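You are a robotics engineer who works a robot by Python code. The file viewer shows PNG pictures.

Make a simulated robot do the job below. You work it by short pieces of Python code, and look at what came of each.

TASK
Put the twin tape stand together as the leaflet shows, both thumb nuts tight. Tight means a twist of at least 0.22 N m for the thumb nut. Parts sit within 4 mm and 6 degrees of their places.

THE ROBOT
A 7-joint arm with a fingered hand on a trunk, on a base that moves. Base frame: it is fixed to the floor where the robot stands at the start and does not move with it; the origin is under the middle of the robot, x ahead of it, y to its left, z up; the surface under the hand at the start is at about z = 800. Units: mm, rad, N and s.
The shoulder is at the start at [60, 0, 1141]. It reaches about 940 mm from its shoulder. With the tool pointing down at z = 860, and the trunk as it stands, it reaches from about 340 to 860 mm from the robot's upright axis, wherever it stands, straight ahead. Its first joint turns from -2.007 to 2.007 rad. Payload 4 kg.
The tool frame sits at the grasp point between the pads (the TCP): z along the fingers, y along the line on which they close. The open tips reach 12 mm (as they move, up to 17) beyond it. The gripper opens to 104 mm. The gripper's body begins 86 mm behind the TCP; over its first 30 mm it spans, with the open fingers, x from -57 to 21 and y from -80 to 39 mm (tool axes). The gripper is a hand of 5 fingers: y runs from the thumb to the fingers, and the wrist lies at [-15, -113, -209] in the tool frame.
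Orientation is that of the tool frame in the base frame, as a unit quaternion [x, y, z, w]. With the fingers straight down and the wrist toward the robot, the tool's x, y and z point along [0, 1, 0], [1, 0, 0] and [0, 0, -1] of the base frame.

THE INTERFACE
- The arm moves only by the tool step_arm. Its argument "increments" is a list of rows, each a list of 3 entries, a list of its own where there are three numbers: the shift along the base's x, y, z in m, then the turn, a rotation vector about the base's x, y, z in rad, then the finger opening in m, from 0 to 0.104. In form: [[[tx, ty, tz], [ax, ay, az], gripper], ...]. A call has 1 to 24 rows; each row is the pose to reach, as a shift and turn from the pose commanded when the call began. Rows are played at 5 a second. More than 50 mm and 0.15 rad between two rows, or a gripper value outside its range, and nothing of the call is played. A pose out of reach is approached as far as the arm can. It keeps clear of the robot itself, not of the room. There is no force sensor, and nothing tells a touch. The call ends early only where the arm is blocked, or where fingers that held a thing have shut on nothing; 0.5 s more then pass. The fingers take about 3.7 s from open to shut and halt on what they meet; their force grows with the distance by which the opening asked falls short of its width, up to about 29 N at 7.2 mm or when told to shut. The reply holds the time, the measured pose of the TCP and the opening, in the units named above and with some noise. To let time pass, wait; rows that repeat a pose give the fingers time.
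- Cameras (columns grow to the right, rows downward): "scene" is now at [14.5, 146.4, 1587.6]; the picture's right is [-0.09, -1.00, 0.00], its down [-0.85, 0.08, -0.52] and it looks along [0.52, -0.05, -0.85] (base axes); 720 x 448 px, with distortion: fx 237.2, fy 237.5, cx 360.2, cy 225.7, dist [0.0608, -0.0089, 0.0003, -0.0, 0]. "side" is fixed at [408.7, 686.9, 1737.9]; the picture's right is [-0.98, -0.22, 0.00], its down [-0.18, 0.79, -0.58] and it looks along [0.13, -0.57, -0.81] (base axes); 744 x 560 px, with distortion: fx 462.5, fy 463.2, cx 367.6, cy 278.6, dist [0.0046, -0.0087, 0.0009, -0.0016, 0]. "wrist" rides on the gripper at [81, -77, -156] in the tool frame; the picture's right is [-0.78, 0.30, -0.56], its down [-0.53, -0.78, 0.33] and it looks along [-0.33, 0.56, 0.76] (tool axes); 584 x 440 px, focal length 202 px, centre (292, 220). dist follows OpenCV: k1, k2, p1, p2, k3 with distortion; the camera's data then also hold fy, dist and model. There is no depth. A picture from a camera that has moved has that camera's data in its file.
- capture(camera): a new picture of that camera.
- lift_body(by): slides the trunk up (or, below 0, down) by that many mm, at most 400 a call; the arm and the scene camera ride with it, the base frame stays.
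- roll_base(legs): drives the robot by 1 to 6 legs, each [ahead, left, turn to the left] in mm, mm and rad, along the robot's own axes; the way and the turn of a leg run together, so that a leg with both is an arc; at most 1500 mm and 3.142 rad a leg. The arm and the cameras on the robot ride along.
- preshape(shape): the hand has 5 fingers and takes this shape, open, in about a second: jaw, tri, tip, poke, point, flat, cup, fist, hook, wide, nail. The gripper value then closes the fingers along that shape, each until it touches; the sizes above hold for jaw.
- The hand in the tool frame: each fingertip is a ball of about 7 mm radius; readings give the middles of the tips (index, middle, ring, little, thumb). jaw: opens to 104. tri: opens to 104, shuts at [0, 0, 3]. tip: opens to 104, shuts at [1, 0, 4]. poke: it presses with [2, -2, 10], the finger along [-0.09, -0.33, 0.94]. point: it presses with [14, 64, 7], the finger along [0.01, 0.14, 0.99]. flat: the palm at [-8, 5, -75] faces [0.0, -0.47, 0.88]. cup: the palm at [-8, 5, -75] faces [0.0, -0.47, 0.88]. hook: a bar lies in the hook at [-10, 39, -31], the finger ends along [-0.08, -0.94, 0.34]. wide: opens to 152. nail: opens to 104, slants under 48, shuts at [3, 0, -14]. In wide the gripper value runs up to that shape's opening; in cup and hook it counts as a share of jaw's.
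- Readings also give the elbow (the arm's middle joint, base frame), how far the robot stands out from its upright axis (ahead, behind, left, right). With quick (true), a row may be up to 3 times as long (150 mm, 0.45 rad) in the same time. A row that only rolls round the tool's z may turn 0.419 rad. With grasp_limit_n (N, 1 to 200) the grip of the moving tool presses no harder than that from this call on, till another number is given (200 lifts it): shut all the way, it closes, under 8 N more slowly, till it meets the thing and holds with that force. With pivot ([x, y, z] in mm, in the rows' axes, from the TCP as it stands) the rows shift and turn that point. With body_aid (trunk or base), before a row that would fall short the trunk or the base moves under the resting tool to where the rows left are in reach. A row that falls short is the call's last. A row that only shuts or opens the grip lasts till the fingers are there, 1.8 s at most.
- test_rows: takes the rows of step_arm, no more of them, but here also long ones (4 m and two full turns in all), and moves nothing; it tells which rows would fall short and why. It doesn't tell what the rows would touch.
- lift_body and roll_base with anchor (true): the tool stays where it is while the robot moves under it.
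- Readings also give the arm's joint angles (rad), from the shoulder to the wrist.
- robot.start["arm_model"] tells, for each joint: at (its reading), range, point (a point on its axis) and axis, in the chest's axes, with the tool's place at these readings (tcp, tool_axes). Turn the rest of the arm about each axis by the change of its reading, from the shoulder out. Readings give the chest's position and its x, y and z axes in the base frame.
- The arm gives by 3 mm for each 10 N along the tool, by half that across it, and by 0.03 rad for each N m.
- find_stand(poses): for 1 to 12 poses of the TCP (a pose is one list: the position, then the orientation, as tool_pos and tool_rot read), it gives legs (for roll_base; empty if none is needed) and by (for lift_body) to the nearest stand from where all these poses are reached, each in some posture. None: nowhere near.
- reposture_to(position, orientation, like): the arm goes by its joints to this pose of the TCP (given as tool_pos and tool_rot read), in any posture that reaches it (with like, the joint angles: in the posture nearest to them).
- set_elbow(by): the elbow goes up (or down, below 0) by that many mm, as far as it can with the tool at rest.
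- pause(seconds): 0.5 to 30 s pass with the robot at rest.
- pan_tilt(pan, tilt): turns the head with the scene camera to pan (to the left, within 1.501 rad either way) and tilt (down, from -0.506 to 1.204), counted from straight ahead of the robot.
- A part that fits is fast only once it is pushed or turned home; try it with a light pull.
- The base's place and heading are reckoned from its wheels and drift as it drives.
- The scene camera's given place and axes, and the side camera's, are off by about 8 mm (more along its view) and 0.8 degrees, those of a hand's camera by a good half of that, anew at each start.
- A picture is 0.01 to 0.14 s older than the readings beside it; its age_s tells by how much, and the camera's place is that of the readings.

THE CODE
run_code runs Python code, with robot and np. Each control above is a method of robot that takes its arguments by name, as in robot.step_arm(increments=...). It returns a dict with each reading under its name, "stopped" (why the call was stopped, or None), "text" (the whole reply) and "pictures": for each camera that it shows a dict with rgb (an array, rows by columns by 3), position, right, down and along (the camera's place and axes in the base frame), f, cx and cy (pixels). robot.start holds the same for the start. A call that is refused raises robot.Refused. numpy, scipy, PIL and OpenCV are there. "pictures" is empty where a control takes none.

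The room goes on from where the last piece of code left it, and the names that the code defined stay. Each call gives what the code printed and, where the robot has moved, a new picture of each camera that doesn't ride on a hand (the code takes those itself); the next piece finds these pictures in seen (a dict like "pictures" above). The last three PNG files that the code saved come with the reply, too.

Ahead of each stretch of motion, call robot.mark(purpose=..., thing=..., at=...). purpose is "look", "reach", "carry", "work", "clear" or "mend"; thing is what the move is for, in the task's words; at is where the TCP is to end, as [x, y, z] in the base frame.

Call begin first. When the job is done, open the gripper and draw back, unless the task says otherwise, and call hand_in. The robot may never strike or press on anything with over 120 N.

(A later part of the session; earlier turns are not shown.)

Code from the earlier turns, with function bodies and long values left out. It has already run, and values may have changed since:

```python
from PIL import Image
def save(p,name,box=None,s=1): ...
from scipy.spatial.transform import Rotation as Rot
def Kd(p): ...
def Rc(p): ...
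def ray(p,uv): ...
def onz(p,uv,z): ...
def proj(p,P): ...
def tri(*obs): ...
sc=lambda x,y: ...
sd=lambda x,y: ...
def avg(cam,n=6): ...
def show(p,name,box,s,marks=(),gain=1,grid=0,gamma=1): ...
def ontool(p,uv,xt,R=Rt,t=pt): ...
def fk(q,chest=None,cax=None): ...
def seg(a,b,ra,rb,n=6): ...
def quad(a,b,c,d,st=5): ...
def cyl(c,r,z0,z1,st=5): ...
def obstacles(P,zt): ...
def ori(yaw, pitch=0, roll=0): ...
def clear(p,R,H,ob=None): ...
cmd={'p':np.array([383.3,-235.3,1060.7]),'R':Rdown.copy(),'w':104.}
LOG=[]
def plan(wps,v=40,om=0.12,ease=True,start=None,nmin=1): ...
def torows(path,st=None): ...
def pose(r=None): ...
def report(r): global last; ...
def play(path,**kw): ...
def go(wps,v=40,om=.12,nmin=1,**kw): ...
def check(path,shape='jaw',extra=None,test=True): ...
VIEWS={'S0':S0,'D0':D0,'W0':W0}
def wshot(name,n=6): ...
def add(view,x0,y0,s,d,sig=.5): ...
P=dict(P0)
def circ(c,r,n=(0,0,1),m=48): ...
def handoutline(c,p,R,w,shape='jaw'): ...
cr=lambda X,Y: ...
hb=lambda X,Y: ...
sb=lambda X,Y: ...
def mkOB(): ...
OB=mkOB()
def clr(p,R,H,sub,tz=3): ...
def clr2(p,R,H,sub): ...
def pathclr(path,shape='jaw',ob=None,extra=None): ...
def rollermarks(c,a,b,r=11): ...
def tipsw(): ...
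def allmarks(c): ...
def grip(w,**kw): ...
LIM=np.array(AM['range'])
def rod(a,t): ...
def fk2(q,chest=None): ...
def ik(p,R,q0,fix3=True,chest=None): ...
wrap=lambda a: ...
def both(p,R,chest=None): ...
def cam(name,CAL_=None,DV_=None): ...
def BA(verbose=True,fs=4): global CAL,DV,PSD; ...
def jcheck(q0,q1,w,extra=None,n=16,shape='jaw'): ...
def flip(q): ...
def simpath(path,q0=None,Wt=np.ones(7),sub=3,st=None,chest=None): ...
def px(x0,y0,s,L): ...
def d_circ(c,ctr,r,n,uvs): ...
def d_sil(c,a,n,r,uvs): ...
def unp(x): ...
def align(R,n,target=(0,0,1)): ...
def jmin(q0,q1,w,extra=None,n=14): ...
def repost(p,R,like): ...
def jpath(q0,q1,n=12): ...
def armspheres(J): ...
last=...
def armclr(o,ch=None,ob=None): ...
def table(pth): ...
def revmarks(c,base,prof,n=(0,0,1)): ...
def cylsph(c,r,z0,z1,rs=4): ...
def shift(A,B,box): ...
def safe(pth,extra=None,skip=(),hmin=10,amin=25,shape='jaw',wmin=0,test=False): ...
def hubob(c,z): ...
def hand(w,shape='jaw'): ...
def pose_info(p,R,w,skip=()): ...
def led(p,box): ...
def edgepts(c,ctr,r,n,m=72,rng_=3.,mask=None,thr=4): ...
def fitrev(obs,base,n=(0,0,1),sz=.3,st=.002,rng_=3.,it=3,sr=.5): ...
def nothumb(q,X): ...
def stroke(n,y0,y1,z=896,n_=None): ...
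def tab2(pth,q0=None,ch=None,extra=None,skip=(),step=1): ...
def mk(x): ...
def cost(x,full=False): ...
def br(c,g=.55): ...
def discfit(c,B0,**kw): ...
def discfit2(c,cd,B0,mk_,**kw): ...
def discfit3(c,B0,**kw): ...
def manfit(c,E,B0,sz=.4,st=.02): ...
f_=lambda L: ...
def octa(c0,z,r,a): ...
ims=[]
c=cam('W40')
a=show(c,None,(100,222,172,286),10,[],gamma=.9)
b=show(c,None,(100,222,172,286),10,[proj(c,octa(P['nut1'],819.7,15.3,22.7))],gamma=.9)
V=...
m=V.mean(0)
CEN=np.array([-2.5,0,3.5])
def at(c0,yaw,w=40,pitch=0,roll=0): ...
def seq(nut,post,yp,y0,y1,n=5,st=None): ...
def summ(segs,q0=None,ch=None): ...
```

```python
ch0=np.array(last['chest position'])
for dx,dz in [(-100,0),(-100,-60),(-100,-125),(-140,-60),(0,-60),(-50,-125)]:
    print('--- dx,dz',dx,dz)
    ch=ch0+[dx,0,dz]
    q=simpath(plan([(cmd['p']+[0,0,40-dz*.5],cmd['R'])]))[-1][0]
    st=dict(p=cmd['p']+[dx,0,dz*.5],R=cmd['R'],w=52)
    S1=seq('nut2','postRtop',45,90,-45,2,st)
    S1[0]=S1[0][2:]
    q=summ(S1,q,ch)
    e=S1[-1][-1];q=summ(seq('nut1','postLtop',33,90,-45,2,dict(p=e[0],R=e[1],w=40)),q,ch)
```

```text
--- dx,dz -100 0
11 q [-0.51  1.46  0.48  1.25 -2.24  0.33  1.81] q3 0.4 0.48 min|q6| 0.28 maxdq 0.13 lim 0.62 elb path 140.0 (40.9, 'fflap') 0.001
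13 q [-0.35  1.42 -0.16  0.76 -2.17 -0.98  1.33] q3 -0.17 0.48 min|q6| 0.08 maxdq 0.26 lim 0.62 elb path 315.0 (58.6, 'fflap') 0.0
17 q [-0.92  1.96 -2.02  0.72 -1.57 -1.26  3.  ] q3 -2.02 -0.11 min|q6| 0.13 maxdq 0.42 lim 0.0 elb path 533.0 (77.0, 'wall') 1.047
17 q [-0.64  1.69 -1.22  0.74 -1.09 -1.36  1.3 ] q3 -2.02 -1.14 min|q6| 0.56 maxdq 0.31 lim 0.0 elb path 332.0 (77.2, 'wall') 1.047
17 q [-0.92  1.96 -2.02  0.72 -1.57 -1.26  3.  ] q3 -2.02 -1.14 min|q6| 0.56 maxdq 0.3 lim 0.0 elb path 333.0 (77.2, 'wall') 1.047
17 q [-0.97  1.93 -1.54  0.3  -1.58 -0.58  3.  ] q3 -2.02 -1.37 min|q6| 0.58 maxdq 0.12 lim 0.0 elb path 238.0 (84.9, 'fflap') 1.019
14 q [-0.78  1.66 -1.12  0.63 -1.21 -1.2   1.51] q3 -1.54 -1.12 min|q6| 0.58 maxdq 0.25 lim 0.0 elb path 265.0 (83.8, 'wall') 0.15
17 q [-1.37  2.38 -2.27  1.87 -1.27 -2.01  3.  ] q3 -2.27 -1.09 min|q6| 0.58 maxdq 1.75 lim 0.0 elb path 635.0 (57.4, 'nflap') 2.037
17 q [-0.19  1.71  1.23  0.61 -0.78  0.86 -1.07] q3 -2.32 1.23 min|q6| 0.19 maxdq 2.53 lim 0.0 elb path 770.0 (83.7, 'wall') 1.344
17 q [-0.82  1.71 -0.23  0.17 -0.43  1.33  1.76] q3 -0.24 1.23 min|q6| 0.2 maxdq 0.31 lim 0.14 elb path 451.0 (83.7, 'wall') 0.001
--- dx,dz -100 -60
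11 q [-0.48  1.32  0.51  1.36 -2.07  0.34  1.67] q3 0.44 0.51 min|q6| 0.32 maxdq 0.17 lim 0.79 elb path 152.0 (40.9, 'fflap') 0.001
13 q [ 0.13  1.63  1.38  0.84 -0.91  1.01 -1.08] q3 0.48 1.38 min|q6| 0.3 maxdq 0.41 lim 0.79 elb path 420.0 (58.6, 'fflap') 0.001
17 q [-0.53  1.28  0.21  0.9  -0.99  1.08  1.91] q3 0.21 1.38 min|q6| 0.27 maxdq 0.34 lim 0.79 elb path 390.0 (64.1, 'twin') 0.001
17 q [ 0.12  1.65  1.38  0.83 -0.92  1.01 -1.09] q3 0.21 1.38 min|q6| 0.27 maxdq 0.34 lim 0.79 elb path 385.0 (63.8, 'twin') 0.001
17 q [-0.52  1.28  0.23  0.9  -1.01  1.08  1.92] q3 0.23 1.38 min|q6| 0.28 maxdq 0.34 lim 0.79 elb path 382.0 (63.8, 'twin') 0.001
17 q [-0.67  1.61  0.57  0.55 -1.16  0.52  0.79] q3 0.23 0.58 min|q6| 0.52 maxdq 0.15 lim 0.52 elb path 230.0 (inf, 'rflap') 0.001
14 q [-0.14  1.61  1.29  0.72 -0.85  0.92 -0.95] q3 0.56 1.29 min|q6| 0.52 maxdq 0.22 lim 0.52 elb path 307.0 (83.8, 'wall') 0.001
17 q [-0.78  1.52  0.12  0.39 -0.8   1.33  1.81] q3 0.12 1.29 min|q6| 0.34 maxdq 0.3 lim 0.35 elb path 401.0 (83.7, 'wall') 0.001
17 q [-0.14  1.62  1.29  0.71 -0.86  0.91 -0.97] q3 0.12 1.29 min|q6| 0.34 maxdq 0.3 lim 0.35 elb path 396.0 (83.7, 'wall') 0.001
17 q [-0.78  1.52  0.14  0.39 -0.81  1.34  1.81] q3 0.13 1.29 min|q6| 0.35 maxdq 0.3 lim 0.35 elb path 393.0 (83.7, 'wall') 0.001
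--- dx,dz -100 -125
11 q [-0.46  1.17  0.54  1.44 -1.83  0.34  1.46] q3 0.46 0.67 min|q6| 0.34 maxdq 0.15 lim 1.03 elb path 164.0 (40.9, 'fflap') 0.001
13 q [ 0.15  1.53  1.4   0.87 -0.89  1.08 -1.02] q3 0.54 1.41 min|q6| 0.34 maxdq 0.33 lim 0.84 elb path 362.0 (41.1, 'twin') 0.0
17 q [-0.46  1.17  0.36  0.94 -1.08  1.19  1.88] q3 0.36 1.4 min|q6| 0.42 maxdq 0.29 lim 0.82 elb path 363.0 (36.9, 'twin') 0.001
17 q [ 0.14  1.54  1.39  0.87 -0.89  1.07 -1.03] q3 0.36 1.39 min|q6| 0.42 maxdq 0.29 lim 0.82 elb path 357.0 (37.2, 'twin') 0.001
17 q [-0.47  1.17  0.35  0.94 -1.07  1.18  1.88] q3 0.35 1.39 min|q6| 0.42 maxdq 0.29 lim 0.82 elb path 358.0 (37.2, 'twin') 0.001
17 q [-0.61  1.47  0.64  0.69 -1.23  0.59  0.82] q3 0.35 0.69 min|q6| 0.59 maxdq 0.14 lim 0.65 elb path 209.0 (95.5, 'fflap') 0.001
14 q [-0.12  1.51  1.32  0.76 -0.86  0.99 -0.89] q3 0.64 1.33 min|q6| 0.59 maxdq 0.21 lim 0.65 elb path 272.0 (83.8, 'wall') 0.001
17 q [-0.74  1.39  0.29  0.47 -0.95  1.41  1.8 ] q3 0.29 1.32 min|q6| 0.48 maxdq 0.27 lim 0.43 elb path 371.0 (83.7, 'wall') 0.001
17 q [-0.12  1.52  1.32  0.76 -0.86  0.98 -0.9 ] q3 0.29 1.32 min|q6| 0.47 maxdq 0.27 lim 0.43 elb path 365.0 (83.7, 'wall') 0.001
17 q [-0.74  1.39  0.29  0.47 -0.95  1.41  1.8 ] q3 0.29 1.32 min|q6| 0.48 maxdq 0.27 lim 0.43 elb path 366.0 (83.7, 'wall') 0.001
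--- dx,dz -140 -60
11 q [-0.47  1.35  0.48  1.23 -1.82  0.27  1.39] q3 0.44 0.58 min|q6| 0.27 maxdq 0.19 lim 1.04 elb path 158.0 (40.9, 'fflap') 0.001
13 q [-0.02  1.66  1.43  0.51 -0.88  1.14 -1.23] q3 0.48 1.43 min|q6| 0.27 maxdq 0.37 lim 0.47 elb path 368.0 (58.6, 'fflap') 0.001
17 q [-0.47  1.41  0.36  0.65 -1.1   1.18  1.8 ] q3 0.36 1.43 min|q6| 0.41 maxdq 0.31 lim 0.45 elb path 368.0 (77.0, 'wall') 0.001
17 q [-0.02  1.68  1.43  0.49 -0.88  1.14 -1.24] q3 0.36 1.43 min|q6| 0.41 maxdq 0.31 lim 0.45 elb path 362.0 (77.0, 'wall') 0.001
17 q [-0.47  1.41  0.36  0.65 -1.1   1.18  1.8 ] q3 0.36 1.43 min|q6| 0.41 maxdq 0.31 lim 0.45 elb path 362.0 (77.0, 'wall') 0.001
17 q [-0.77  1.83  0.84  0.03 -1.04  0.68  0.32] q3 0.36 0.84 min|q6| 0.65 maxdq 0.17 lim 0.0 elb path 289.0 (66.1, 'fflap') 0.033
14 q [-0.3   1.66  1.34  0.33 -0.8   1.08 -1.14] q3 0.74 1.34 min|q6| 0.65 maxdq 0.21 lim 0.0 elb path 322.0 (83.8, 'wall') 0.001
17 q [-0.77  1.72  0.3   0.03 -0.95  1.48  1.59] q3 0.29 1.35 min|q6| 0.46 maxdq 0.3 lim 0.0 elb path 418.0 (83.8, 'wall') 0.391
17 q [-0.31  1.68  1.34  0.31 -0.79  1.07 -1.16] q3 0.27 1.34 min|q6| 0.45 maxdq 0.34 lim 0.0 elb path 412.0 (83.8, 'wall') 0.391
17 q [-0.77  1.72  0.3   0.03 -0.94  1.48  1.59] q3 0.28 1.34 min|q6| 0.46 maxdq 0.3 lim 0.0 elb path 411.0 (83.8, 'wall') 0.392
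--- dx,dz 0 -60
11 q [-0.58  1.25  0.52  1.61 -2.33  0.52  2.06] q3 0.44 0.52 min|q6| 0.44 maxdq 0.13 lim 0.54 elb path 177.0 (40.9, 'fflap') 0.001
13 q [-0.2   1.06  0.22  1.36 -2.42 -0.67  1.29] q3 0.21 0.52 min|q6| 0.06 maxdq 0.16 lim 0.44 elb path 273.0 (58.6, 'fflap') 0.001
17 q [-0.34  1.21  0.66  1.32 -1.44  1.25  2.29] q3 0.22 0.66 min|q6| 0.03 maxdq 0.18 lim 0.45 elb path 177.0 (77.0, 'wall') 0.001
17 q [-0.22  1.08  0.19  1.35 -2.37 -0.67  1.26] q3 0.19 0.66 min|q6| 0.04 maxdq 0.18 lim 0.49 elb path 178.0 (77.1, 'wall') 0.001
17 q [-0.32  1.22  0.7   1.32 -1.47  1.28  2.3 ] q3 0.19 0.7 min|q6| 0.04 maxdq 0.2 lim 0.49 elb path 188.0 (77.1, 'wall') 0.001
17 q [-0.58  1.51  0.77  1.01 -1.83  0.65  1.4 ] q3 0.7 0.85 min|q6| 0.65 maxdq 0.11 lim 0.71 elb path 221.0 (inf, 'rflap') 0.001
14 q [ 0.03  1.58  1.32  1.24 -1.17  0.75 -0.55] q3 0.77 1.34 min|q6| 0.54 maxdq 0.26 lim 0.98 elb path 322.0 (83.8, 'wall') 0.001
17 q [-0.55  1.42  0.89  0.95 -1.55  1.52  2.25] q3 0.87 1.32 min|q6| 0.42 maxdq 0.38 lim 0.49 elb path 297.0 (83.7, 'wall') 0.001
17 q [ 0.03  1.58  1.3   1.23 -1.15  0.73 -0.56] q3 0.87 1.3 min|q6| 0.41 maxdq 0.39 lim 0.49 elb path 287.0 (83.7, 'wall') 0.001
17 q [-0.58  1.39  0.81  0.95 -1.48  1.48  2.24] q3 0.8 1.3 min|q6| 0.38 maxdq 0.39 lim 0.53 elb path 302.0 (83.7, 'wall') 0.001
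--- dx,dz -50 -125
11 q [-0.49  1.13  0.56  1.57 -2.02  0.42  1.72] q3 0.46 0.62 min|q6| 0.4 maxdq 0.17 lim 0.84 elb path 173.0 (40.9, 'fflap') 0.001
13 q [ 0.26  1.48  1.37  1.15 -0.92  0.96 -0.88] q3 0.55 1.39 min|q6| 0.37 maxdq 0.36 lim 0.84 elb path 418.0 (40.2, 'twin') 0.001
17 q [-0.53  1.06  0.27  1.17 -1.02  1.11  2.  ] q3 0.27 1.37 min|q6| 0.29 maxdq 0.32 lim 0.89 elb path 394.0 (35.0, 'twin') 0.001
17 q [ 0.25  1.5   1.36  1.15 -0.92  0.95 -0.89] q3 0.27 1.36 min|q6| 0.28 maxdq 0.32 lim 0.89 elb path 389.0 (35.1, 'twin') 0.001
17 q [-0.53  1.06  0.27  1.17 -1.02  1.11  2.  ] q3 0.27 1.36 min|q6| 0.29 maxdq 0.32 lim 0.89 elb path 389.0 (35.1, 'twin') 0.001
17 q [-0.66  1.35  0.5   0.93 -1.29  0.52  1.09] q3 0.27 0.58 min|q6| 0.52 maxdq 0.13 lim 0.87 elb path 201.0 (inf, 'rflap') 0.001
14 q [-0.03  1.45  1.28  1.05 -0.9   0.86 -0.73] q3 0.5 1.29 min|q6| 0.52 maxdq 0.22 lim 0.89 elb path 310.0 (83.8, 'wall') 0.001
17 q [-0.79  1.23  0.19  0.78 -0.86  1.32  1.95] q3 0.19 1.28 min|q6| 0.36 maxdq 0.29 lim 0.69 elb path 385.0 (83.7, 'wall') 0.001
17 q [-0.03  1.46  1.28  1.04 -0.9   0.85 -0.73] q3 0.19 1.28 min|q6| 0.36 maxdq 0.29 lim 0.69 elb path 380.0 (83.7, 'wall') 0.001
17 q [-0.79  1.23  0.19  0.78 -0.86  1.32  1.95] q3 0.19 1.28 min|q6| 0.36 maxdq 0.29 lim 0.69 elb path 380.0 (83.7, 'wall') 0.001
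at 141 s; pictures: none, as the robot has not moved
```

```python
P['nut1']=np.array([590.7,547.6,819.7])
for y0,y1 in [(90,-45),(78,-57),(60,-60)]:
  for dz in [0,-40,60,120]:
    print('--- range',y0,y1,'dz',dz)
    ch=ch0+[0,0,dz]
    st=dict(p=cmd['p']+[0,0,dz],R=cmd['R'],w=52)
    S1=seq('nut1','postLtop',33,y0,y1,2,st)
    q=summ(S1,None,ch)
    e=S1[-1][-1];q=summ(seq('nut2','postRtop',0,y0,y1,2,dict(p=e[0],R=e[1],w=40)),q,ch)
```

```text
60
11 q [-0.77  1.74  0.47  0.7  -1.65  0.43  1.44] q3 0.39 0.49 min|q6| 0.43 maxdq 0.11 lim 0.66 elb path 221.0 (inf, 'rflap') 0.001
12 q [-0.06  1.65  1.03  1.19 -1.23  0.41 -0.29] q3 0.47 1.04 min|q6| 0.2 maxdq 0.4 lim 0.66 elb path 391.0 (inf, 'rflap') 0.001
17 q [-1.11  1.7  -0.74  0.55  0.19  1.24  1.98] q3 -0.74 1.03 min|q6| 0.01 maxdq 0.67 lim 0.52 elb path 563.0 (inf, 'rflap') 0.001
17 q [-0.06  1.68  1.04  1.17 -1.25  0.41 -0.3 ] q3 -0.74 1.04 min|q6| 0.01 maxdq 0.52 lim 0.52 elb path 558.0 (inf, 'rflap') 0.001
17 q [-1.11  1.7  -0.75  0.55  0.2   1.24  1.98] q3 -0.75 1.04 min|q6| 0.01 maxdq 0.69 lim 0.52 elb path 557.0 (inf, 'rflap') 0.001
14 q [-1.54  1.67 -0.66  1.18  0.03  0.29  1.58] q3 -0.75 -0.65 min|q6| 0.29 maxdq 0.12 lim 0.39 elb path 294.0 (71.5, 'lflap') 0.001
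17 q [-0.64  1.36 -0.45  1.31 -1.43 -0.84  0.94] q3 -0.66 -0.41 min|q6| 0.02 maxdq 0.19 lim 0.39 elb path 459.0 (85.8, 'lflap') 0.001
17 q [-1.09  1.55 -0.73  1.04  0.19  0.86  1.82] q3 -0.73 -0.38 min|q6| 0.04 maxdq 0.16 lim 0.82 elb path 240.0 (98.2, 'parcel') 0.001
17 q [-0.6   1.37 -0.38  1.29 -1.47 -0.8   0.93] q3 -0.73 -0.33 min|q6| 0.04 maxdq 0.17 lim 0.82 elb path 244.0 (98.2, 'parcel') 0.001
17 q [-1.11  1.57 -0.77  1.04  0.24  0.87  1.79] q3 -0.77 -0.32 min|q6| 0.04 maxdq 0.18 lim 0.81 elb path 253.0 (98.2, 'parcel') 0.001
--- range 78 -57 dz 120
11 q [-0.83  1.97  0.57  0.37 -1.53  0.41  1.2 ] q3 0.39 0.57 min|q6| 0.41 maxdq 0.16 lim 0.34 elb path 302.0 (inf, 'rflap') 0.001
12 q [-0.53  1.5   0.12  1.06 -1.92 -0.37  1.18] q3 0.12 0.57 min|q6| 0.08 maxdq 0.19 lim 0.34 elb path 279.0 (inf, 'rflap') 0.001
17 q [-0.79  1.96  1.37  0.23 -2.04  1.49  2.18] q3 0.12 1.37 min|q6| 0.13 maxdq 0.42 lim 0.2 elb path 389.0 (inf, 'rflap') 0.001
17 q [-0.09  1.83  1.07  1.03 -1.26  0.39 -0.41] q3 0.69 1.37 min|q6| 0.16 maxdq 0.81 lim 0.2 elb path 360.0 (inf, 'rflap') 0.001
17 q [-1.02  1.9  -0.89  0.23  0.32  1.33  2.04] q3 -0.89 1.07 min|q6| 0.03 maxdq 0.65 lim 0.2 elb path 592.0 (inf, 'rflap') 0.001
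14 q [-1.55  1.86 -0.75  1.    0.24  0.33  1.53] q3 -0.89 -0.7 min|q6| 0.29 maxdq 0.17 lim 0.2 elb path 336.0 (71.5, 'lflap') 0.001
17 q [-0.63  1.52 -0.46  1.19 -1.35 -0.83  0.91] q3 -0.75 -0.4 min|q6| 0.02 maxdq 0.2 lim 0.37 elb path 491.0 (85.8, 'lflap') 0.001
17 q [-1.09  1.74 -0.83  0.89  0.35  0.88  1.81] q3 -0.83 -0.37 min|q6| 0.03 maxdq 0.17 lim 0.81 elb path 260.0 (98.2, 'parcel') 0.001
17 q [-0.58  1.52 -0.37  1.16 -1.41 -0.78  0.89] q3 -0.83 -0.31 min|q6| 0.03 maxdq 0.19 lim 0.81 elb path 267.0 (98.3, 'parcel') 0.001
17 q [-1.11  1.75 -0.88  0.89  0.41  0.89  1.79] q3 -0.88 -0.29 min|q6| 0.03 maxdq 0.19 lim 0.79 elb path 277.0 (98.3, 'parcel') 0.001
--- range 60 -60 dz 0
11 q [-0.73  1.57  0.47  0.88 -1.66  0.46  1.48] q3 0.39 0.53 min|q6| 0.46 maxdq 0.13 lim 0.85 elb path 163.0 (inf, 'rflap') 0.001
10 q [-0.24  1.28  0.64  1.38 -1.48  0.19  0.66] q3 0.47 0.69 min|q6| 0.19 maxdq 0.35 lim 0.85 elb path 276.0 (inf, 'rflap') 0.001
16 q [-0.68  1.58  0.8   0.66 -1.41  1.56  2.35] q3 0.57 0.8 min|q6| 0.16 maxdq 0.55 lim 0.45 elb path 207.0 (inf, 'rflap') 0.001
16 q [-0.29  1.27  0.56  1.37 -1.44  0.13  0.68] q3 0.56 0.8 min|q6| 0.13 maxdq 0.56 lim 0.45 elb path 183.0 (inf, 'rflap') 0.001
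16 q [-1.08  1.52 -0.52  0.66 -0.06  1.28  2.04] q3 -0.52 0.56 min|q6| 0.03 maxdq 0.53 lim 0.62 elb path 396.0 (inf, 'rflap') 0.001
14 q [-1.49  1.46 -0.54  1.32 -0.36  0.31  1.79] q3 -0.54 -0.52 min|q6| 0.31 maxdq 0.12 lim 0.46 elb path 285.0 (71.5, 'lflap') 0.001
14 q [-0.75  1.19 -0.51  1.52 -1.27 -0.71  1.09] q3 -0.55 -0.51 min|q6| 0.04 maxdq 0.16 lim 0.46 elb path 371.0 (86.2, 'lflap') 0.001
16 q [-1.02  1.36 -0.55  1.11 -0.09  0.93  1.94] q3 -0.55 -0.49 min|q6| 0.05 maxdq 0.13 lim 0.89 elb path 165.0 (inf, 'rflap') 0.001
16 q [-0.73  1.2  -0.48  1.5  -1.26 -0.69  1.07] q3 -0.55 -0.47 min|q6| 0.05 maxdq 0.13 lim 0.89 elb path 162.0 (inf, 'rflap') 0.001
16 q [-1.03  1.36 -0.57  1.11 -0.07  0.93  1.93] q3 -0.57 -0.46 min|q6| 0.05 maxdq 0.13 lim 0.88 elb path 164.0 (inf, 'rflap') 0.001
--- range 60 -60 dz -40
11 q [-0.71  1.48  0.5   0.97 -1.63  0.49  1.46] q3 0.39 0.57 min|q6| 0.49 maxdq 0.13 lim 0.94 elb path 152.0 (inf, 'rflap') 0.001
10 q [-0.17  1.23  0.76  1.42 -1.41  0.28  0.56] q3 0.5 0.8 min|q6| 0.28 maxdq 0.3 lim 0.94 elb path 273.0 (inf, 'rflap') 0.001
16 q [-0.7   1.45  0.63  0.72 -1.22  1.53  2.33] q3 0.56 0.76 min|q6| 0.21 maxdq 0.48 lim 0.47 elb path 230.0 (inf, 'rflap') 0.001
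16 q [-0.21  1.23  0.7   1.41 -1.39  0.23  0.57] q3 0.54 0.7 min|q6| 0.19 maxdq 0.5 lim 0.47 elb path 217.0 (inf, 'rflap') 0.001
16 q [-0.73  1.44  0.54  0.72 -1.13  1.5   2.32] q3 0.45 0.7 min|q6| 0.15 maxdq 0.5 lim 0.51 elb path 234.0 (inf, 'rflap') 0.001
14 q [-0.81  1.34  0.47  1.4  -1.71  0.92  2.32] q3 0.47 0.57 min|q6| 0.92 maxdq 0.11 lim 0.49 elb path 202.0 (71.6, 'lflap') 0.001
14 q [-0.12  1.05  0.38  1.56 -2.26 -0.15  1.49] q3 0.32 0.57 min|q6| 0.06 maxdq 0.17 lim 0.6 elb path 311.0 (86.2, 'lflap') 0.001
16 q [-0.37  1.31  0.68  1.16 -1.36  1.4   2.42] q3 0.38 0.68 min|q6| 0.0 maxdq 0.15 lim 0.59 elb path 158.0 (inf, 'rflap') 0.001
16 q [-0.11  1.08  0.4   1.55 -2.24 -0.14  1.45] q3 0.4 0.68 min|q6| 0.0 maxdq 0.15 lim 0.59 elb path 151.0 (inf, 'rflap') 0.001
16 q [-0.36  1.32  0.71  1.16 -1.38  1.41  2.42] q3 0.4 0.71 min|q6| 0.0 maxdq 0.15 lim 0.58 elb path 154.0 (inf, 'rflap') 0.001
--- range 60 -60 dz 60
11 q [-0.77  1.74  0.47  0.7  -1.65  0.43  1.44] q3 0.39 0.49 min|q6| 0.43 maxdq 0.11 lim 0.66 elb path 221.0 (inf, 'rflap') 0.001
10 q [-0.36  1.37  0.45  1.29 -1.94  0.04  1.23] q3 0.38 0.5 min|q6| 0.01 maxdq 0.14 lim 0.66 elb path 269.0 (inf, 'rflap') 0.001
16 q [-0.69  1.77  1.02  0.49 -1.67  1.56  2.31] q3 0.45 1.02 min|q6| 0.04 maxdq 0.21 lim 0.45 elb path 246.0 (inf, 'rflap') 0.001
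16 q [-0.33  1.41  0.51  1.27 -1.92  0.08  1.14] q3 0.51 1.02 min|q6| 0.08 maxdq 0.2 lim 0.45 elb path 229.0 (inf, 'rflap') 0.001
16 q [-0.69  1.78  1.06  0.49 -1.71  1.57  2.31] q3 0.51 1.06 min|q6| 0.08 maxdq 0.22 lim 0.44 elb path 238.0 (inf, 'rflap') 0.001
14 q [-0.62  1.76  0.85  1.18 -2.17  1.14  2.24] q3 0.85 1.06 min|q6| 1.14 maxdq 0.12 lim 0.4 elb path 174.0 (71.6, 'lflap') 0.001
14 q [-0.02  1.35  0.54  1.43 -2.36 -0.01  1.36] q3 0.52 0.93 min|q6| 0.0 maxdq 0.2 lim 0.51 elb path 344.0 (86.2, 'lflap') 0.001
16 q [-0.26  1.72  1.08  1.   -1.89  1.55  2.43] q3 0.54 1.08 min|q6| 0.0 maxdq 0.16 lim 0.45 elb path 202.0 (inf, 'rflap') 0.001
16 q [-0.02  1.38  0.55  1.41 -2.33 -0.    1.31] q3 0.55 1.08 min|q6| 0.0 maxdq 0.17 lim 0.45 elb path 194.0 (inf, 'rflap') 0.001
16 q [-0.25  1.73  1.11  1.   -1.92  1.57  2.42] q3 0.55 1.11 min|q6| 0.0 maxdq 0.17 lim 0.44 elb path 201.0 (inf, 'rflap') 0.001
--- range 60 -60 dz 120
11 q [-0.83  1.97  0.57  0.37 -1.53  0.41  1.2 ] q3 0.39 0.57 min|q6| 0.41 maxdq 0.16 lim 0.34 elb path 302.0 (inf, 'rflap') 0.001
10 q [-0.35  1.53  0.5   1.17 -2.31  0.06  1.49] q3 0.41 0.57 min|q6| 0.06 maxdq 0.2 lim 0.34 elb path 320.0 (inf, 'rflap') 0.001
16 q [-0.91  1.97  1.05  0.03 -1.65  1.47  2.12] q3 0.5 1.05 min|q6| 0.06 maxdq 0.36 lim 0.0 elb path 267.0 (inf, 'rflap') 0.028
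16 q [-0.35  1.56  0.51  1.15 -2.3   0.07  1.47] q3 0.51 1.05 min|q6| 0.07 maxdq 0.36 lim 0.0 elb path 257.0 (inf, 'rflap') 0.028
16 q [-0.91  1.97  1.07  0.03 -1.66  1.47  2.12] q3 0.51 1.07 min|q6| 0.07 maxdq 0.36 lim 0.0 elb path 260.0 (inf, 'rflap') 0.028
14 q [-0.7   1.88  0.79  1.   -2.17  1.04  2.25] q3 0.79 1.07 min|q6| 1.04 maxdq 0.24 lim 0.0 elb path 244.0 (71.5, 'lflap') 0.001
14 q [-0.01  1.53  0.58  1.31 -2.76  0.02  1.65] q3 0.56 0.84 min|q6| 0.01 maxdq 0.17 lim 0.1 elb path 349.0 (86.2, 'lflap') 0.001
16 q [-0.35  1.79  0.96  0.85 -1.82  1.42  2.43] q3 0.58 0.96 min|q6| 0.02 maxdq 0.13 lim 0.09 elb path 156.0 (inf, 'rflap') 0.001
16 q [-0.01  1.56  0.58  1.29 -2.77  0.02  1.64] q3 0.58 0.96 min|q6| 0.02 maxdq 0.13 lim 0.09 elb path 146.0 (inf, 'rflap') 0.001
16 q [-0.35  1.79  0.96  0.85 -1.81  1.42  2.43] q3 0.58 0.96 min|q6| 0.02 maxdq 0.13 lim 0.09 elb path 146.0 (inf, 'rflap') 0.001
at 141 s; pictures: none, as the robot has not moved
```

```python
def ev(segs,q,ch):
    md=0;lm=9;ep=[];er=0
    for s_ in segs:
        o=simpath(s_,q,chest=ch,sub=2);Q=np.array([q]+[x[0] for x in o]);q=Q[-1]
        E=np.array([fk2(x,ch)[2][3] for x in Q])
        md=max(md,np.abs(np.diff(Q,axis=0)).max());lm=min(lm,np.minimum(Q-LIM[:,0],LIM[:,1]-Q).min());ep.append(np.linalg.norm(np.diff(E,axis=0),axis=1).sum());er=max(er,max(x[1] for x in o))
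    return q,'dq %.2f lim %.2f elb %d err %.3f q3 %.2f'%(md,lm,max(ep[2:]),er,q[2])
import time;t0=time.time()
for dz in [0,40,70,100]:
  for y0,y1 in [(100,-35),(90,-45),(80,-55),(60,-60),(30,-60)]:
    ch=ch0+[0,0,dz]
    st=dict(p=cmd['p']+[0,0,dz],R=cmd['R'],w=52)
    S1=seq('nut1','postLtop',33,y0,y1,4,st)
    q,a=ev(S1,np.array(last['joint angles']),ch)
    e=S1[-1][-1];q,b=ev(seq('nut2','postRtop',0,y0,y1,4,dict(p=e[0],R=e[1],w=40)),q,ch)
    print(dz,y0,y1,'| L',a,'| R',b)
print(time.time()-t0)
```

```text
0 100 -35 | L dq 0.60 lim 0.71 elb 534 err 0.001 q3 0.71 | R dq 0.25 lim 0.22 elb 255 err 0.001 q3 1.00
0 90 -45 | L dq 0.74 lim 0.60 elb 384 err 0.001 q3 0.76 | R dq 0.34 lim 0.35 elb 321 err 0.001 q3 1.13
0 80 -55 | L dq 0.76 lim 0.51 elb 359 err 0.001 q3 0.77 | R dq 0.29 lim 0.40 elb 310 err 0.001 q3 1.13
0 60 -60 | L dq 0.58 lim 0.45 elb 209 err 0.001 q3 0.79 | R dq 0.29 lim 0.38 elb 264 err 0.001 q3 1.11
0 30 -60 | L dq 0.13 lim 0.53 elb 155 err 0.001 q3 0.52 | R dq 0.17 lim 0.42 elb 140 err 0.001 q3 0.38
40 100 -35 | L dq 0.78 lim 0.63 elb 560 err 0.001 q3 0.94 | R dq 0.42 lim 0.30 elb 355 err 0.001 q3 1.23
40 90 -45 | L dq 0.75 lim 0.54 elb 558 err 0.001 q3 0.94 | R dq 0.41 lim 0.34 elb 353 err 0.001 q3 1.26
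40 80 -55 | L dq 0.62 lim 0.46 elb 557 err 0.001 q3 1.01 | R dq 0.71 lim 0.33 elb 642 err 0.001 q3 -0.95
40 60 -60 | L dq 0.45 lim 0.52 elb 399 err 0.001 q3 -0.76 | R dq 0.50 lim 0.38 elb 526 err 0.001 q3 -0.98
40 30 -60 | L dq 0.14 lim 0.52 elb 160 err 0.001 q3 0.53 | R dq 0.21 lim 0.24 elb 156 err 0.001 q3 0.29
70 100 -35 | L dq 0.78 lim 0.59 elb 565 err 0.001 q3 1.05 | R dq 0.54 lim 0.29 elb 481 err 0.001 q3 -0.93
70 90 -45 | L dq 0.63 lim 0.52 elb 572 err 0.001 q3 1.11 | R dq 0.73 lim 0.36 elb 661 err 0.001 q3 -0.98
70 80 -55 | L dq 0.68 lim 0.46 elb 569 err 0.001 q3 1.14 | R dq 0.66 lim 0.32 elb 368 err 0.001 q3 1.43
70 60 -60 | L dq 0.23 lim 0.41 elb 246 err 0.001 q3 1.17 | R dq 0.30 lim 0.30 elb 295 err 0.001 q3 1.43
70 30 -60 | L dq 0.16 lim 0.41 elb 167 err 0.001 q3 0.54 | R dq 0.26 lim 0.12 elb 171 err 0.001 q3 0.23
100 100 -35 | L dq 0.68 lim 0.47 elb 572 err 0.001 q3 1.20 | R dq 0.75 lim 0.26 elb 385 err 0.001 q3 1.42
100 90 -45 | L dq 0.61 lim 0.47 elb 577 err 0.001 q3 1.23 | R dq 0.68 lim 0.25 elb 673 err 0.001 q3 -1.05
100 80 -55 | L dq 0.76 lim 0.39 elb 582 err 0.001 q3 -0.83 | R dq 0.46 lim 0.37 elb 455 err 0.001 q3 -1.07
100 60 -60 | L dq 0.21 lim 0.25 elb 251 err 0.001 q3 1.14 | R dq 0.19 lim 0.25 elb 211 err 0.001 q3 1.22
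100 30 -60 | L dq 0.22 lim 0.25 elb 183 err 0.001 q3 0.55 | R dq 0.32 lim 0.02 elb 194 err 0.001 q3 0.16
6.668461322784424
at 141 s; pictures: none, as the robot has not moved
```

```python
t0=time.time()
for dx,dy,dz in [(0,0,-60),(0,0,-90),(0,80,0),(0,120,0),(-25,120,0),(-25,120,-60),(50,0,0),(50,80,0),(-40,200,0)]:
  for y0,y1 in [(100,-55),(78,-57)]:
    ch=ch0+[dx,dy,dz]
    st=dict(p=cmd['p']+[dx,dy,dz],R=cmd['R'],w=52)
    S1=seq('nut1','postLtop',33,y0,y1,4,st)
    q,a=ev(S1,np.array(last['joint angles']),ch)
    e=S1[-1][-1];q,b=ev(seq('nut2','postRtop',0,y0,y1,4,dict(p=e[0],R=e[1],w=40)),q,ch)
    print(dx,dy,dz,y0,y1,'| L',a,'| R',b)
print(time.time()-t0)
show(cam('D40'),'a.png',(0,0,744,560),2,gamma=.6)
```

```text
0 0 -60 100 -55 | L dq 0.45 lim 0.57 elb 428 err 0.001 q3 0.31 | R dq 0.16 lim 0.11 elb 211 err 0.001 q3 0.37
0 0 -60 78 -57 | L dq 0.49 lim 0.54 elb 385 err 0.001 q3 0.23 | R dq 0.28 lim 0.04 elb 273 err 0.001 q3 0.08
0 0 -90 100 -55 | L dq 0.37 lim 0.56 elb 427 err 0.001 q3 0.29 | R dq 0.60 lim 0.56 elb 587 err 0.001 q3 0.59
0 0 -90 78 -57 | L dq 0.37 lim 0.53 elb 380 err 0.001 q3 0.23 | R dq 0.55 lim 0.58 elb 538 err 0.001 q3 0.57
0 80 0 100 -55 | L dq 0.77 lim 0.33 elb 682 err 0.001 q3 -0.91 | R dq 0.53 lim 0.32 elb 745 err 0.001 q3 -1.01
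0 80 0 78 -57 | L dq 0.78 lim 0.32 elb 350 err 0.001 q3 1.18 | R dq 0.76 lim 0.27 elb 372 err 0.001 q3 1.30
0 120 0 100 -55 | L dq 0.21 lim 0.19 elb 298 err 0.001 q3 1.15 | R dq 0.74 lim 0.24 elb 425 err 0.001 q3 1.33
0 120 0 78 -57 | L dq 0.17 lim 0.26 elb 192 err 0.001 q3 0.98 | R dq 0.20 lim 0.17 elb 254 err 0.001 q3 1.13
-25 120 0 100 -55 | L dq 0.58 lim 0.36 elb 682 err 0.001 q3 -0.91 | R dq 0.61 lim 0.37 elb 723 err 0.001 q3 1.24
-25 120 0 78 -57 | L dq 0.64 lim 0.35 elb 332 err 0.001 q3 1.18 | R dq 0.80 lim 0.31 elb 693 err 0.001 q3 1.20
-25 120 -60 100 -55 | L dq 0.69 lim 0.53 elb 640 err 0.001 q3 0.85 | R dq 0.64 lim 0.31 elb 688 err 0.001 q3 0.96
-25 120 -60 78 -57 | L dq 0.58 lim 0.52 elb 590 err 0.001 q3 -0.74 | R dq 0.40 lim 0.44 elb 361 err 0.001 q3 -0.82
50 0 0 100 -55 | L dq 0.77 lim 0.34 elb 656 err 0.001 q3 1.10 | R dq 0.64 lim 0.23 elb 756 err 0.001 q3 -1.07
50 0 0 78 -57 | L dq 0.67 lim 0.32 elb 565 err 0.001 q3 1.11 | R dq 0.66 lim 0.17 elb 389 err 0.001 q3 1.37
50 80 0 100 -55 | L dq 0.17 lim 0.14 elb 243 err 0.001 q3 1.10 | R dq 0.24 lim 0.12 elb 391 err 0.001 q3 1.36
50 80 0 78 -57 | L dq 0.17 lim 0.18 elb 155 err 0.001 q3 0.90 | R dq 0.17 lim 0.00 elb 159 err 0.001 q3 1.01
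-40 200 0 100 -55 | L dq 0.17 lim 0.00 elb 187 err 0.001 q3 0.91 | R dq 0.20 lim 0.00 elb 278 err 0.001 q3 1.07
-40 200 0 78 -57 | L dq 0.17 lim 0.02 elb 153 err 0.001 q3 0.72 | R dq 0.17 lim 0.00 elb 136 err 0.001 q3 0.82
6.896977424621582
at 141 s; pictures: a.png
```

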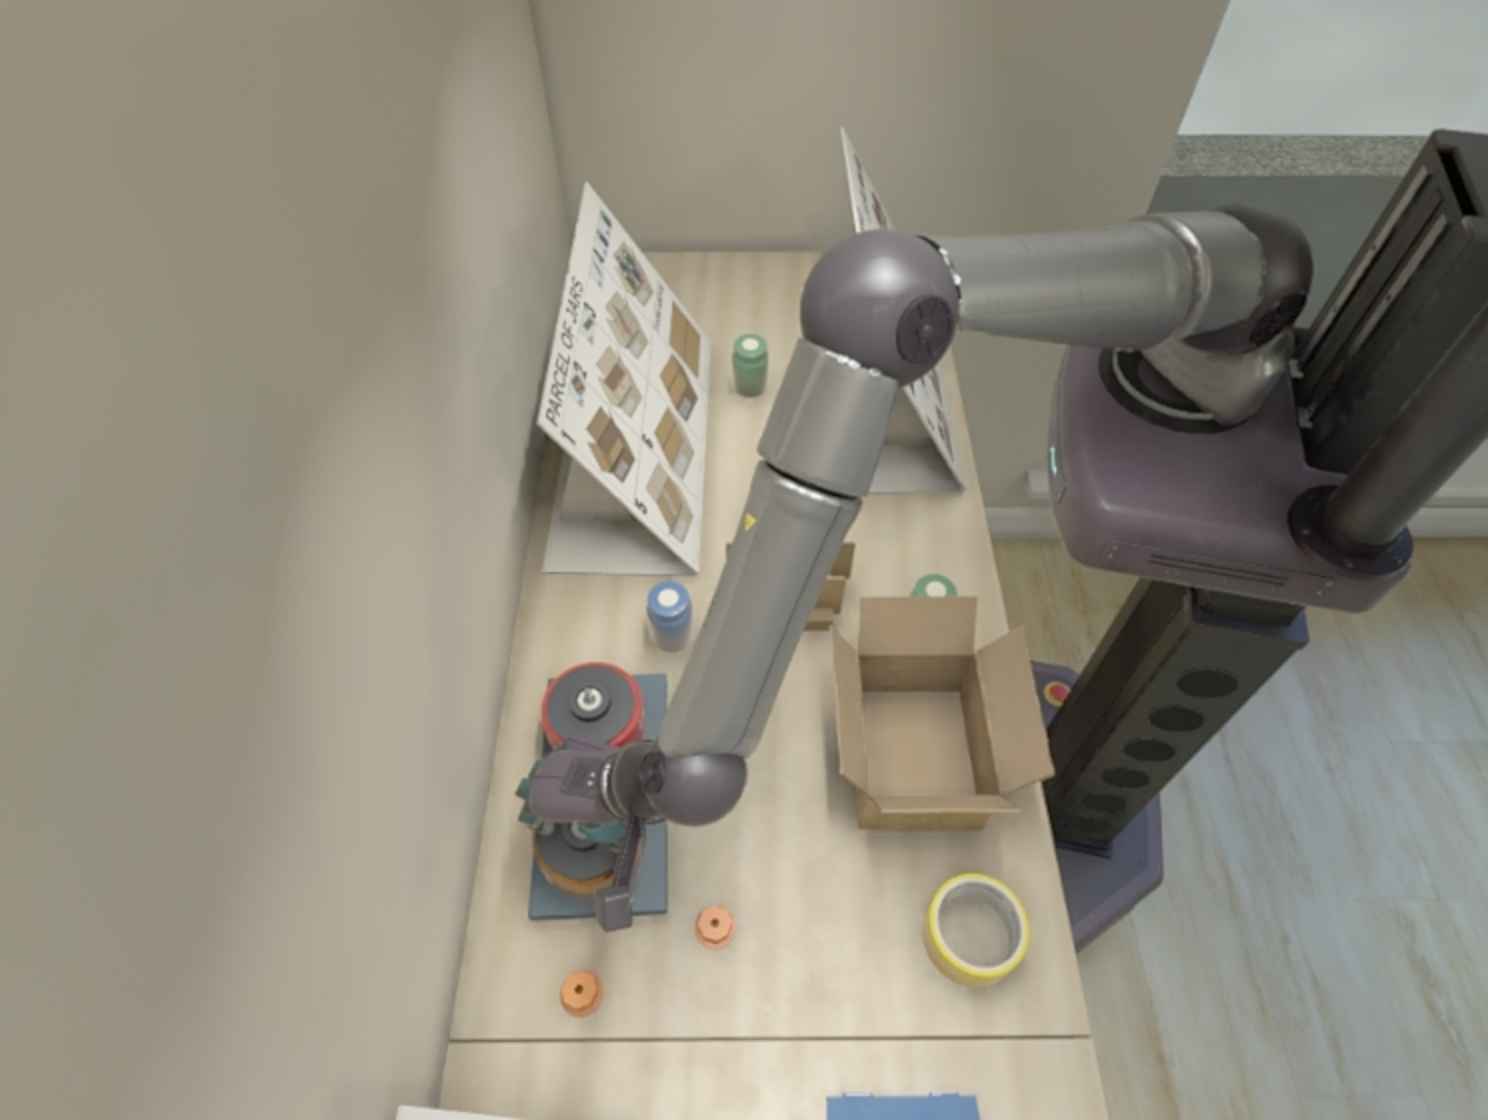

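```python
for (dx,dy,dz),(y0,y1),n in [((0,0,0),(33,-57),12),((0,0,0),(25,-65),12),((0,0,0),(40,-60),12),((0,120,0),(78,-57),8),((0,140,0),(75,-60),8),((0,130,0),(70,-65),8)]:
    ch=ch0+[dx,dy,dz]
    st=dict(p=cmd['p']+[dx,dy,dz],R=cmd['R'],w=52)
    S1=seq('nut1','postLtop',33,y0,y1,n,st)
    q,a=ev(S1,np.array(last['joint angles']),ch)
    e=S1[-1][-1];q,b=ev(seq('nut2','postRtop',0,y0,y1,n,dict(p=e[0],R=e[1],w=40)),q,ch)
    print(dx,dy,dz,y0,y1,'| L',a,'| R',b)
ob={k:v for k,v in OB.items() if k not in('postLtop','postRtop','hubL','hubR','rollL','rollR','discR')}
for y in [-80,-70,-65,-60,30,80]:
    print(y,[clr2(*at([*P[n][:2],895],y)[:2],hand(42),ob) for n in ['postLtop','postRtop']])
for c_,r_ in LOG[-14:]: print(c_['w'],r_['width'],r_['fingertips'],np.round(np.array(r_['tool_pos'])-c_['p'],1),np.round(Rot.from_matrix(Rot.from_quat(r_['tool_rot']).as_matrix()@c_['R'].T).as_rotvec(),4))
```

```text
0 0 0 33 -57 | L dq 0.13 lim 0.56 elb 152 err 0.001 q3 0.44 | R dq 0.58 lim 0.00 elb 617 err 1.108 q3 -1.96
0 0 0 25 -65 | L dq 0.14 lim 0.48 elb 162 err 0.001 q3 0.38 | R dq 0.55 lim 0.00 elb 440 err 1.225 q3 -2.02
0 0 0 40 -60 | L dq 0.13 lim 0.51 elb 168 err 0.001 q3 0.58 | R dq 0.61 lim 0.00 elb 303 err 0.001 q3 -0.02
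0 120 0 78 -57 | L dq 0.38 lim 0.24 elb 357 err 0.001 q3 1.29 | R dq 0.73 lim 0.21 elb 434 err 0.001 q3 1.35
0 140 0 75 -60 | L dq 0.15 lim 0.12 elb 153 err 0.001 q3 0.87 | R dq 0.17 lim 0.00 elb 178 err 0.001 q3 1.00
0 130 0 70 -65 | L dq 0.17 lim 0.20 elb 160 err 0.001 q3 0.91 | R dq 0.19 lim 0.06 elb 203 err 0.001 q3 1.06
-80 [(1.6, 'wall'), (-5.0, 'wall')]
-70 [(17.0, 'wall'), (10.2, 'wall')]
-65 [(25.5, 'wall'), (18.8, 'wall')]
-60 [(34.6, 'wall'), (27.9, 'wall')]
30 [(52.0, 'pin'), (49.0, 'wall')]
80 [(44.3, 'pin'), (48.2, 'wall')]
56.0 56.7 [[6.8, 34.4, 4.2], [-10.7, 34.9, 3.6], [-27.5, 35.1, 0.3], [-42.8, 37.0, -11.7], [0.1, -36.6, 3.5]] [ 0.7 -0.   1.7] [-0.003  0.004  0.005]
52.0 51.5 [[5.6, 32.8, 3.3], [-11.0, 32.4, 3.8], [-27.5, 35.1, 0.3], [-42.4, 35.3, -12.3], [-0.5, -33.9, 2.5]] [-1.2 -0.2  3.7] [ 0.003 -0.     0.001]
31 36.5 [[5.9, 23.9, 4.0], [-11.1, 25.8, 4.1], [-27.2, 19.3, 0.4], [-42.4, 22.2, -11.8], [-0.9, -25.2, 2.1]] [-1.  -0.1  3.2] [ 0.005 -0.     0.003]
31.0 34.4 [[5.9, 23.9, 4.0], [-11.1, 25.8, 4.1], [-26.7, 18.6, -0.4], [-42.4, 22.2, -11.8], [-1.5, -26.1, 2.7]] [-1.6  1.5 -1.2] [-0.005 -0.002 -0.   ]
31.0 34.4 [[5.9, 23.9, 4.0], [-11.1, 25.8, 4.1], [-26.7, 18.6, -0.4], [-42.4, 22.2, -11.8], [-1.5, -26.1, 2.7]] [-1.4  0.1  0.3] [-0.003 -0.001 -0.   ]
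31.0 34.4 [[5.9, 23.9, 4.0], [-11.1, 25.8, 4.1], [-26.7, 18.6, -0.4], [-42.4, 22.2, -11.8], [-1.5, -26.1, 2.7]] [-1.1  1.4  2.4] [-0.002  0.002 -0.001]
52 54.1 [[5.7, 32.8, 3.5], [-10.1, 33.1, 3.5], [-27.0, 32.9, -0.1], [-43.1, 34.7, -11.4], [0.2, -36.3, 3.0]] [-0.6  1.2  2. ] [-0.001  0.    -0.   ]
54.0 54.1 [[5.7, 32.8, 3.5], [-10.1, 33.1, 3.5], [-27.1, 34.2, 0.4], [-43.5, 37.7, -12.4], [0.5, -35.3, 3.7]] [-1.2 -0.4 -0.1] [-0.006  0.005  0.002]
50.0 50.7 [[6.2, 31.1, 4.0], [-10.5, 32.2, 4.5], [-27.2, 33.3, -0.1], [-43.1, 35.1, -11.6], [-1.1, -33.1, 3.4]] [0.1 0.4 2.6] [-0.005  0.003  0.002]
31 35.9 [[5.9, 24.5, 4.6], [-12.1, 27.2, 4.3], [-27.7, 20.1, 0.3], [-43.7, 21.7, -12.5], [-0.2, -24.4, 1.8]] [0.6 0.9 2.3] [0.003 0.002 0.002]
31.0 33.9 [[5.9, 24.5, 4.6], [-10.7, 26.0, 4.6], [-26.7, 19.3, -0.3], [-42.8, 21.5, -12.0], [-0.7, -24.0, 2.8]] [-1.8  0.3 -0.8] [-0.008  0.001  0.   ]
31.0 33.9 [[5.9, 24.5, 4.6], [-10.7, 26.0, 4.6], [-26.7, 19.3, -0.3], [-42.8, 21.5, -12.0], [-0.7, -24.0, 2.8]] [-1.2  1.  -1.1] [-0.004  0.002  0.002]
31.0 33.9 [[5.7, 23.3, 3.6], [-10.7, 26.0, 4.6], [-26.7, 19.3, -0.3], [-42.8, 21.5, -12.0], [-0.7, -25.2, 2.9]] [-0.7  0.4  2.8] [-0.009  0.002  0.002]
52 53.7 [[5.8, 32.5, 3.8], [-10.8, 33.3, 3.9], [-27.4, 33.4, -0.4], [-42.9, 34.5, -11.9], [-0.1, -36.7, 3.1]] [-0.5  0.7  0.6] [-0.009  0.005  0.002]
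at 141 s; pictures: none, as the robot has not moved
```

```python
N=P['nut1'];YP=33.4
CEN=np.array([-2.5,0.,0.])
pth=plan([(cmd['p']+[0,0,30],cmd['R'],52),(cmd['p']+[-4,18,44],ori(2),50),at([N[0]+3,N[1]-14,908],28,46),at([N[0],N[1],868],YP,44),at([N[0],N[1],843],YP,44)],v=35)
ok=safe(pth,skip=('postLtop','hubL','rollL','nut1'))
for p,R,w_ in pth: print(p.round(),clr2(p,R,hand(w_),{k:OB[k] for k in('postLtop','hubL','rollL','nut1')}))
```

```text
9 rows arm (inf, 'rflap') hand (47.9, 'plate') limit 0.91 err 0.001 q [-0.71  1.51  0.49  0.95 -1.64  0.48  1.46] elbow [ 423.  230. 1290.]
[620. 426. 901.] (18.7, 'hubL')
[618. 435. 925.] (25.2, 'postLtop')
[613. 456. 927.] (28.8, 'postLtop')
[606. 483. 924.] (41.7, 'postLtop')
[599. 510. 919.] (48.8, 'rollL')
[593. 532. 910.] (57.8, 'rollL')
[590. 547. 885.] (52.3, 'nut1')
[589. 550. 857.] (24.9, 'nut1')
[589. 550. 843.] (11.6, 'nut1')
at 141 s; pictures: none, as the robot has not moved
```

```python
robot.mark(purpose='reach',thing='thumb nut',at=[float(x) for x in at([N[0],N[1],816],YP)[0]])
play(pth)
wshot('W41');c=cam('W41')
u=proj(c,N)[0].astype(int);print(u,last['fingertips'])
show(c,'a.png',(u[0]-60,u[1]-65,u[0]+85,u[1]+55),8,[proj(c,octa(N,819.7,16,10.9)),proj(c,tipsw())]+revmarks(c,[N[0],N[1],800],[(0,19.5),(19.7,3.9)]),gamma=.7)
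```

```text
t 143.9 pos [589.5 551.  842.8] err [ 0.176  1.313 -0.2  ] roterr [-0.007 -0.001 -0.004] w 43.7 stopped None 
  q [-0.723, 1.501, 0.475, 0.946, -1.62, 0.482, 1.454] elbow [418.7, 231.8, 1292.6] chest [100.1, 2.5, 1267.0]
[284 269] [[6.2, 29.0, 5.0], [-11.6, 29.2, 4.3], [-26.9, 30.0, -0.6], [-41.9, 32.1, -12.9], [0.4, -30.5, 3.9]]
at 144 s; pictures: scene, side, a.png
```

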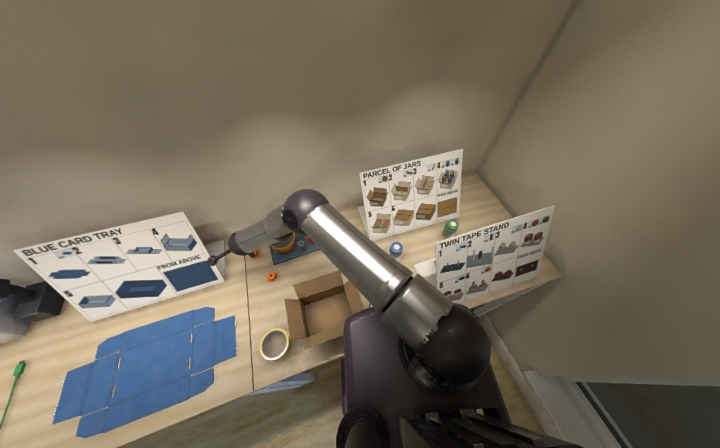

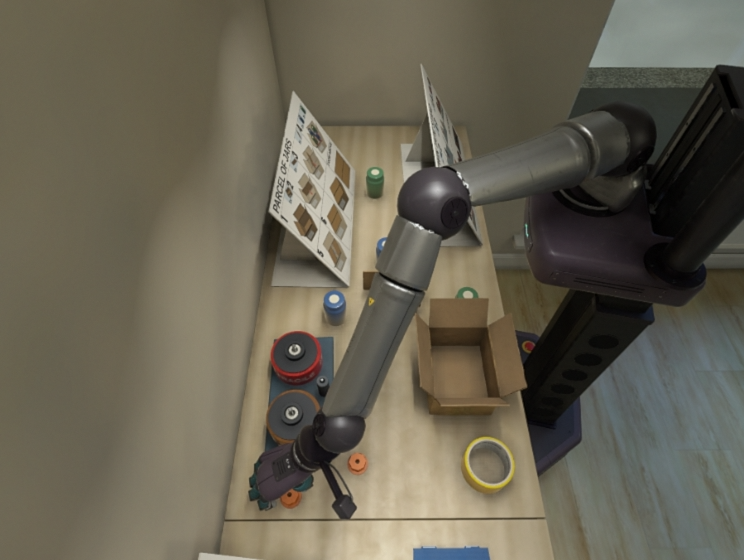

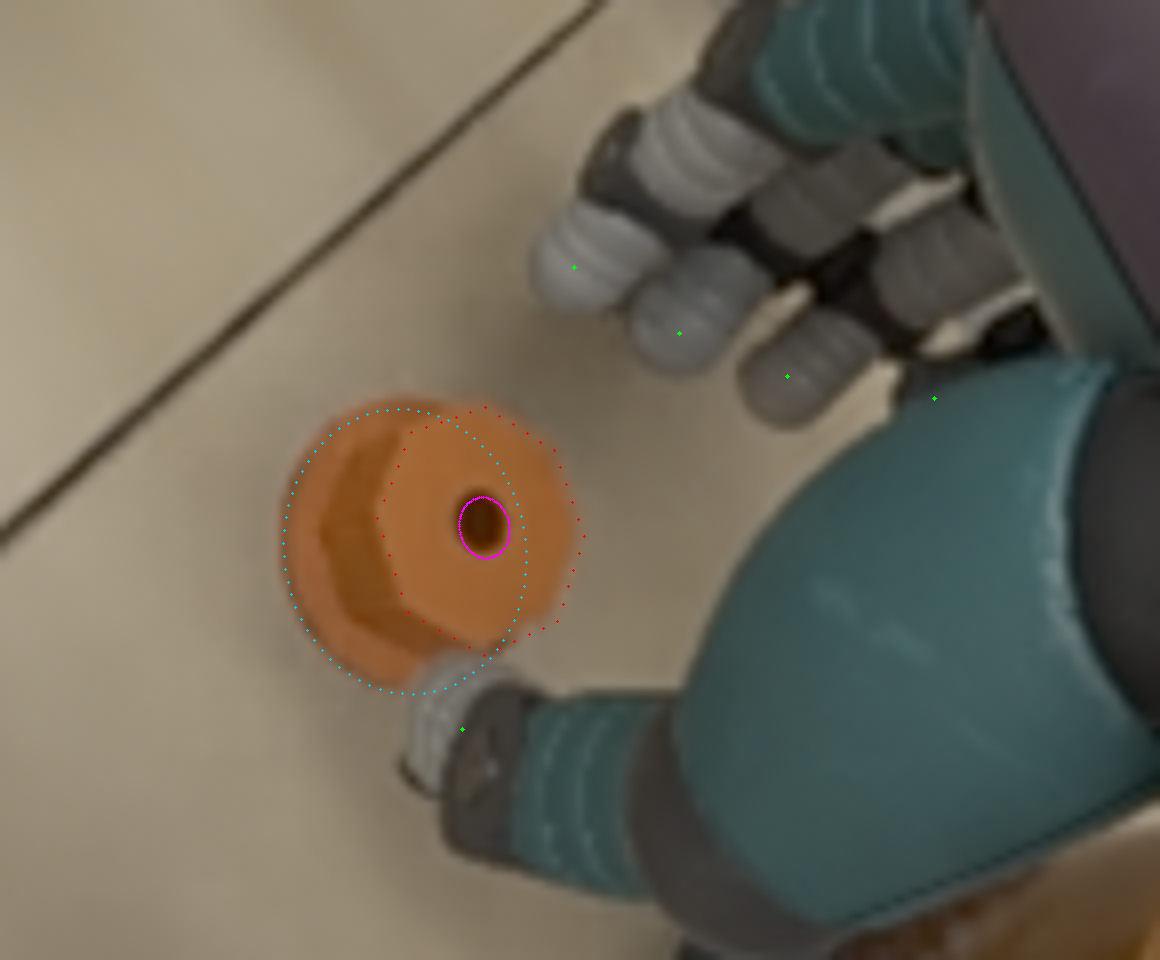

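```python
x0,y0=u[0]-60,u[1]-65
hole=onz(c,px(x0,y0,8,[(482,521)])[0],819.7);print(hole)
for top,bot in [((378,512),(320,535)),((408,605),(348,617)),((402,428),(352,455))]:
    T=onz(c,px(x0,y0,8,[top])[0],819.7);b=px(x0,y0,8,[bot])[0]
    zs=np.arange(795,820,.1);d=np.linalg.norm(proj(c,np.c_[np.full(len(zs),T[0]),np.full(len(zs),T[1]),zs])-b,axis=1)
    print(T,np.linalg.norm(T-hole),np.degrees(np.arctan2(*(T-hole)[1::-1]))%45,zs[d.argmin()],d.min())
VIEWS['D41']=avg('side',10);cd=cam('D41')
show(cd,'a.png',(250,320,380,470),7,[],gamma=.7)
show(c,'b.png',(u[0]-35,u[1]-25,u[0]+25,u[1]+35),16,revmarks(c,[hole[0],hole[1],800],[(0,20),(3,20),(5,20)]),gamma=.9)
```

```text
[590.826 548.466 819.7  ]
[577.965 557.072 819.7  ] 15.474793773158243 11.211781827477097 803.0000000000018 0.6224828799709556
[575.528 545.301 819.7  ] 15.621683470114297 11.690949634757033 803.600000000002 0.06537157629725496
[586.811 564.412 819.7  ] 16.44321936774474 14.133298002858709 805.0000000000023 0.9305889785273497
at 144 s; pictures: a.png, b.png
```

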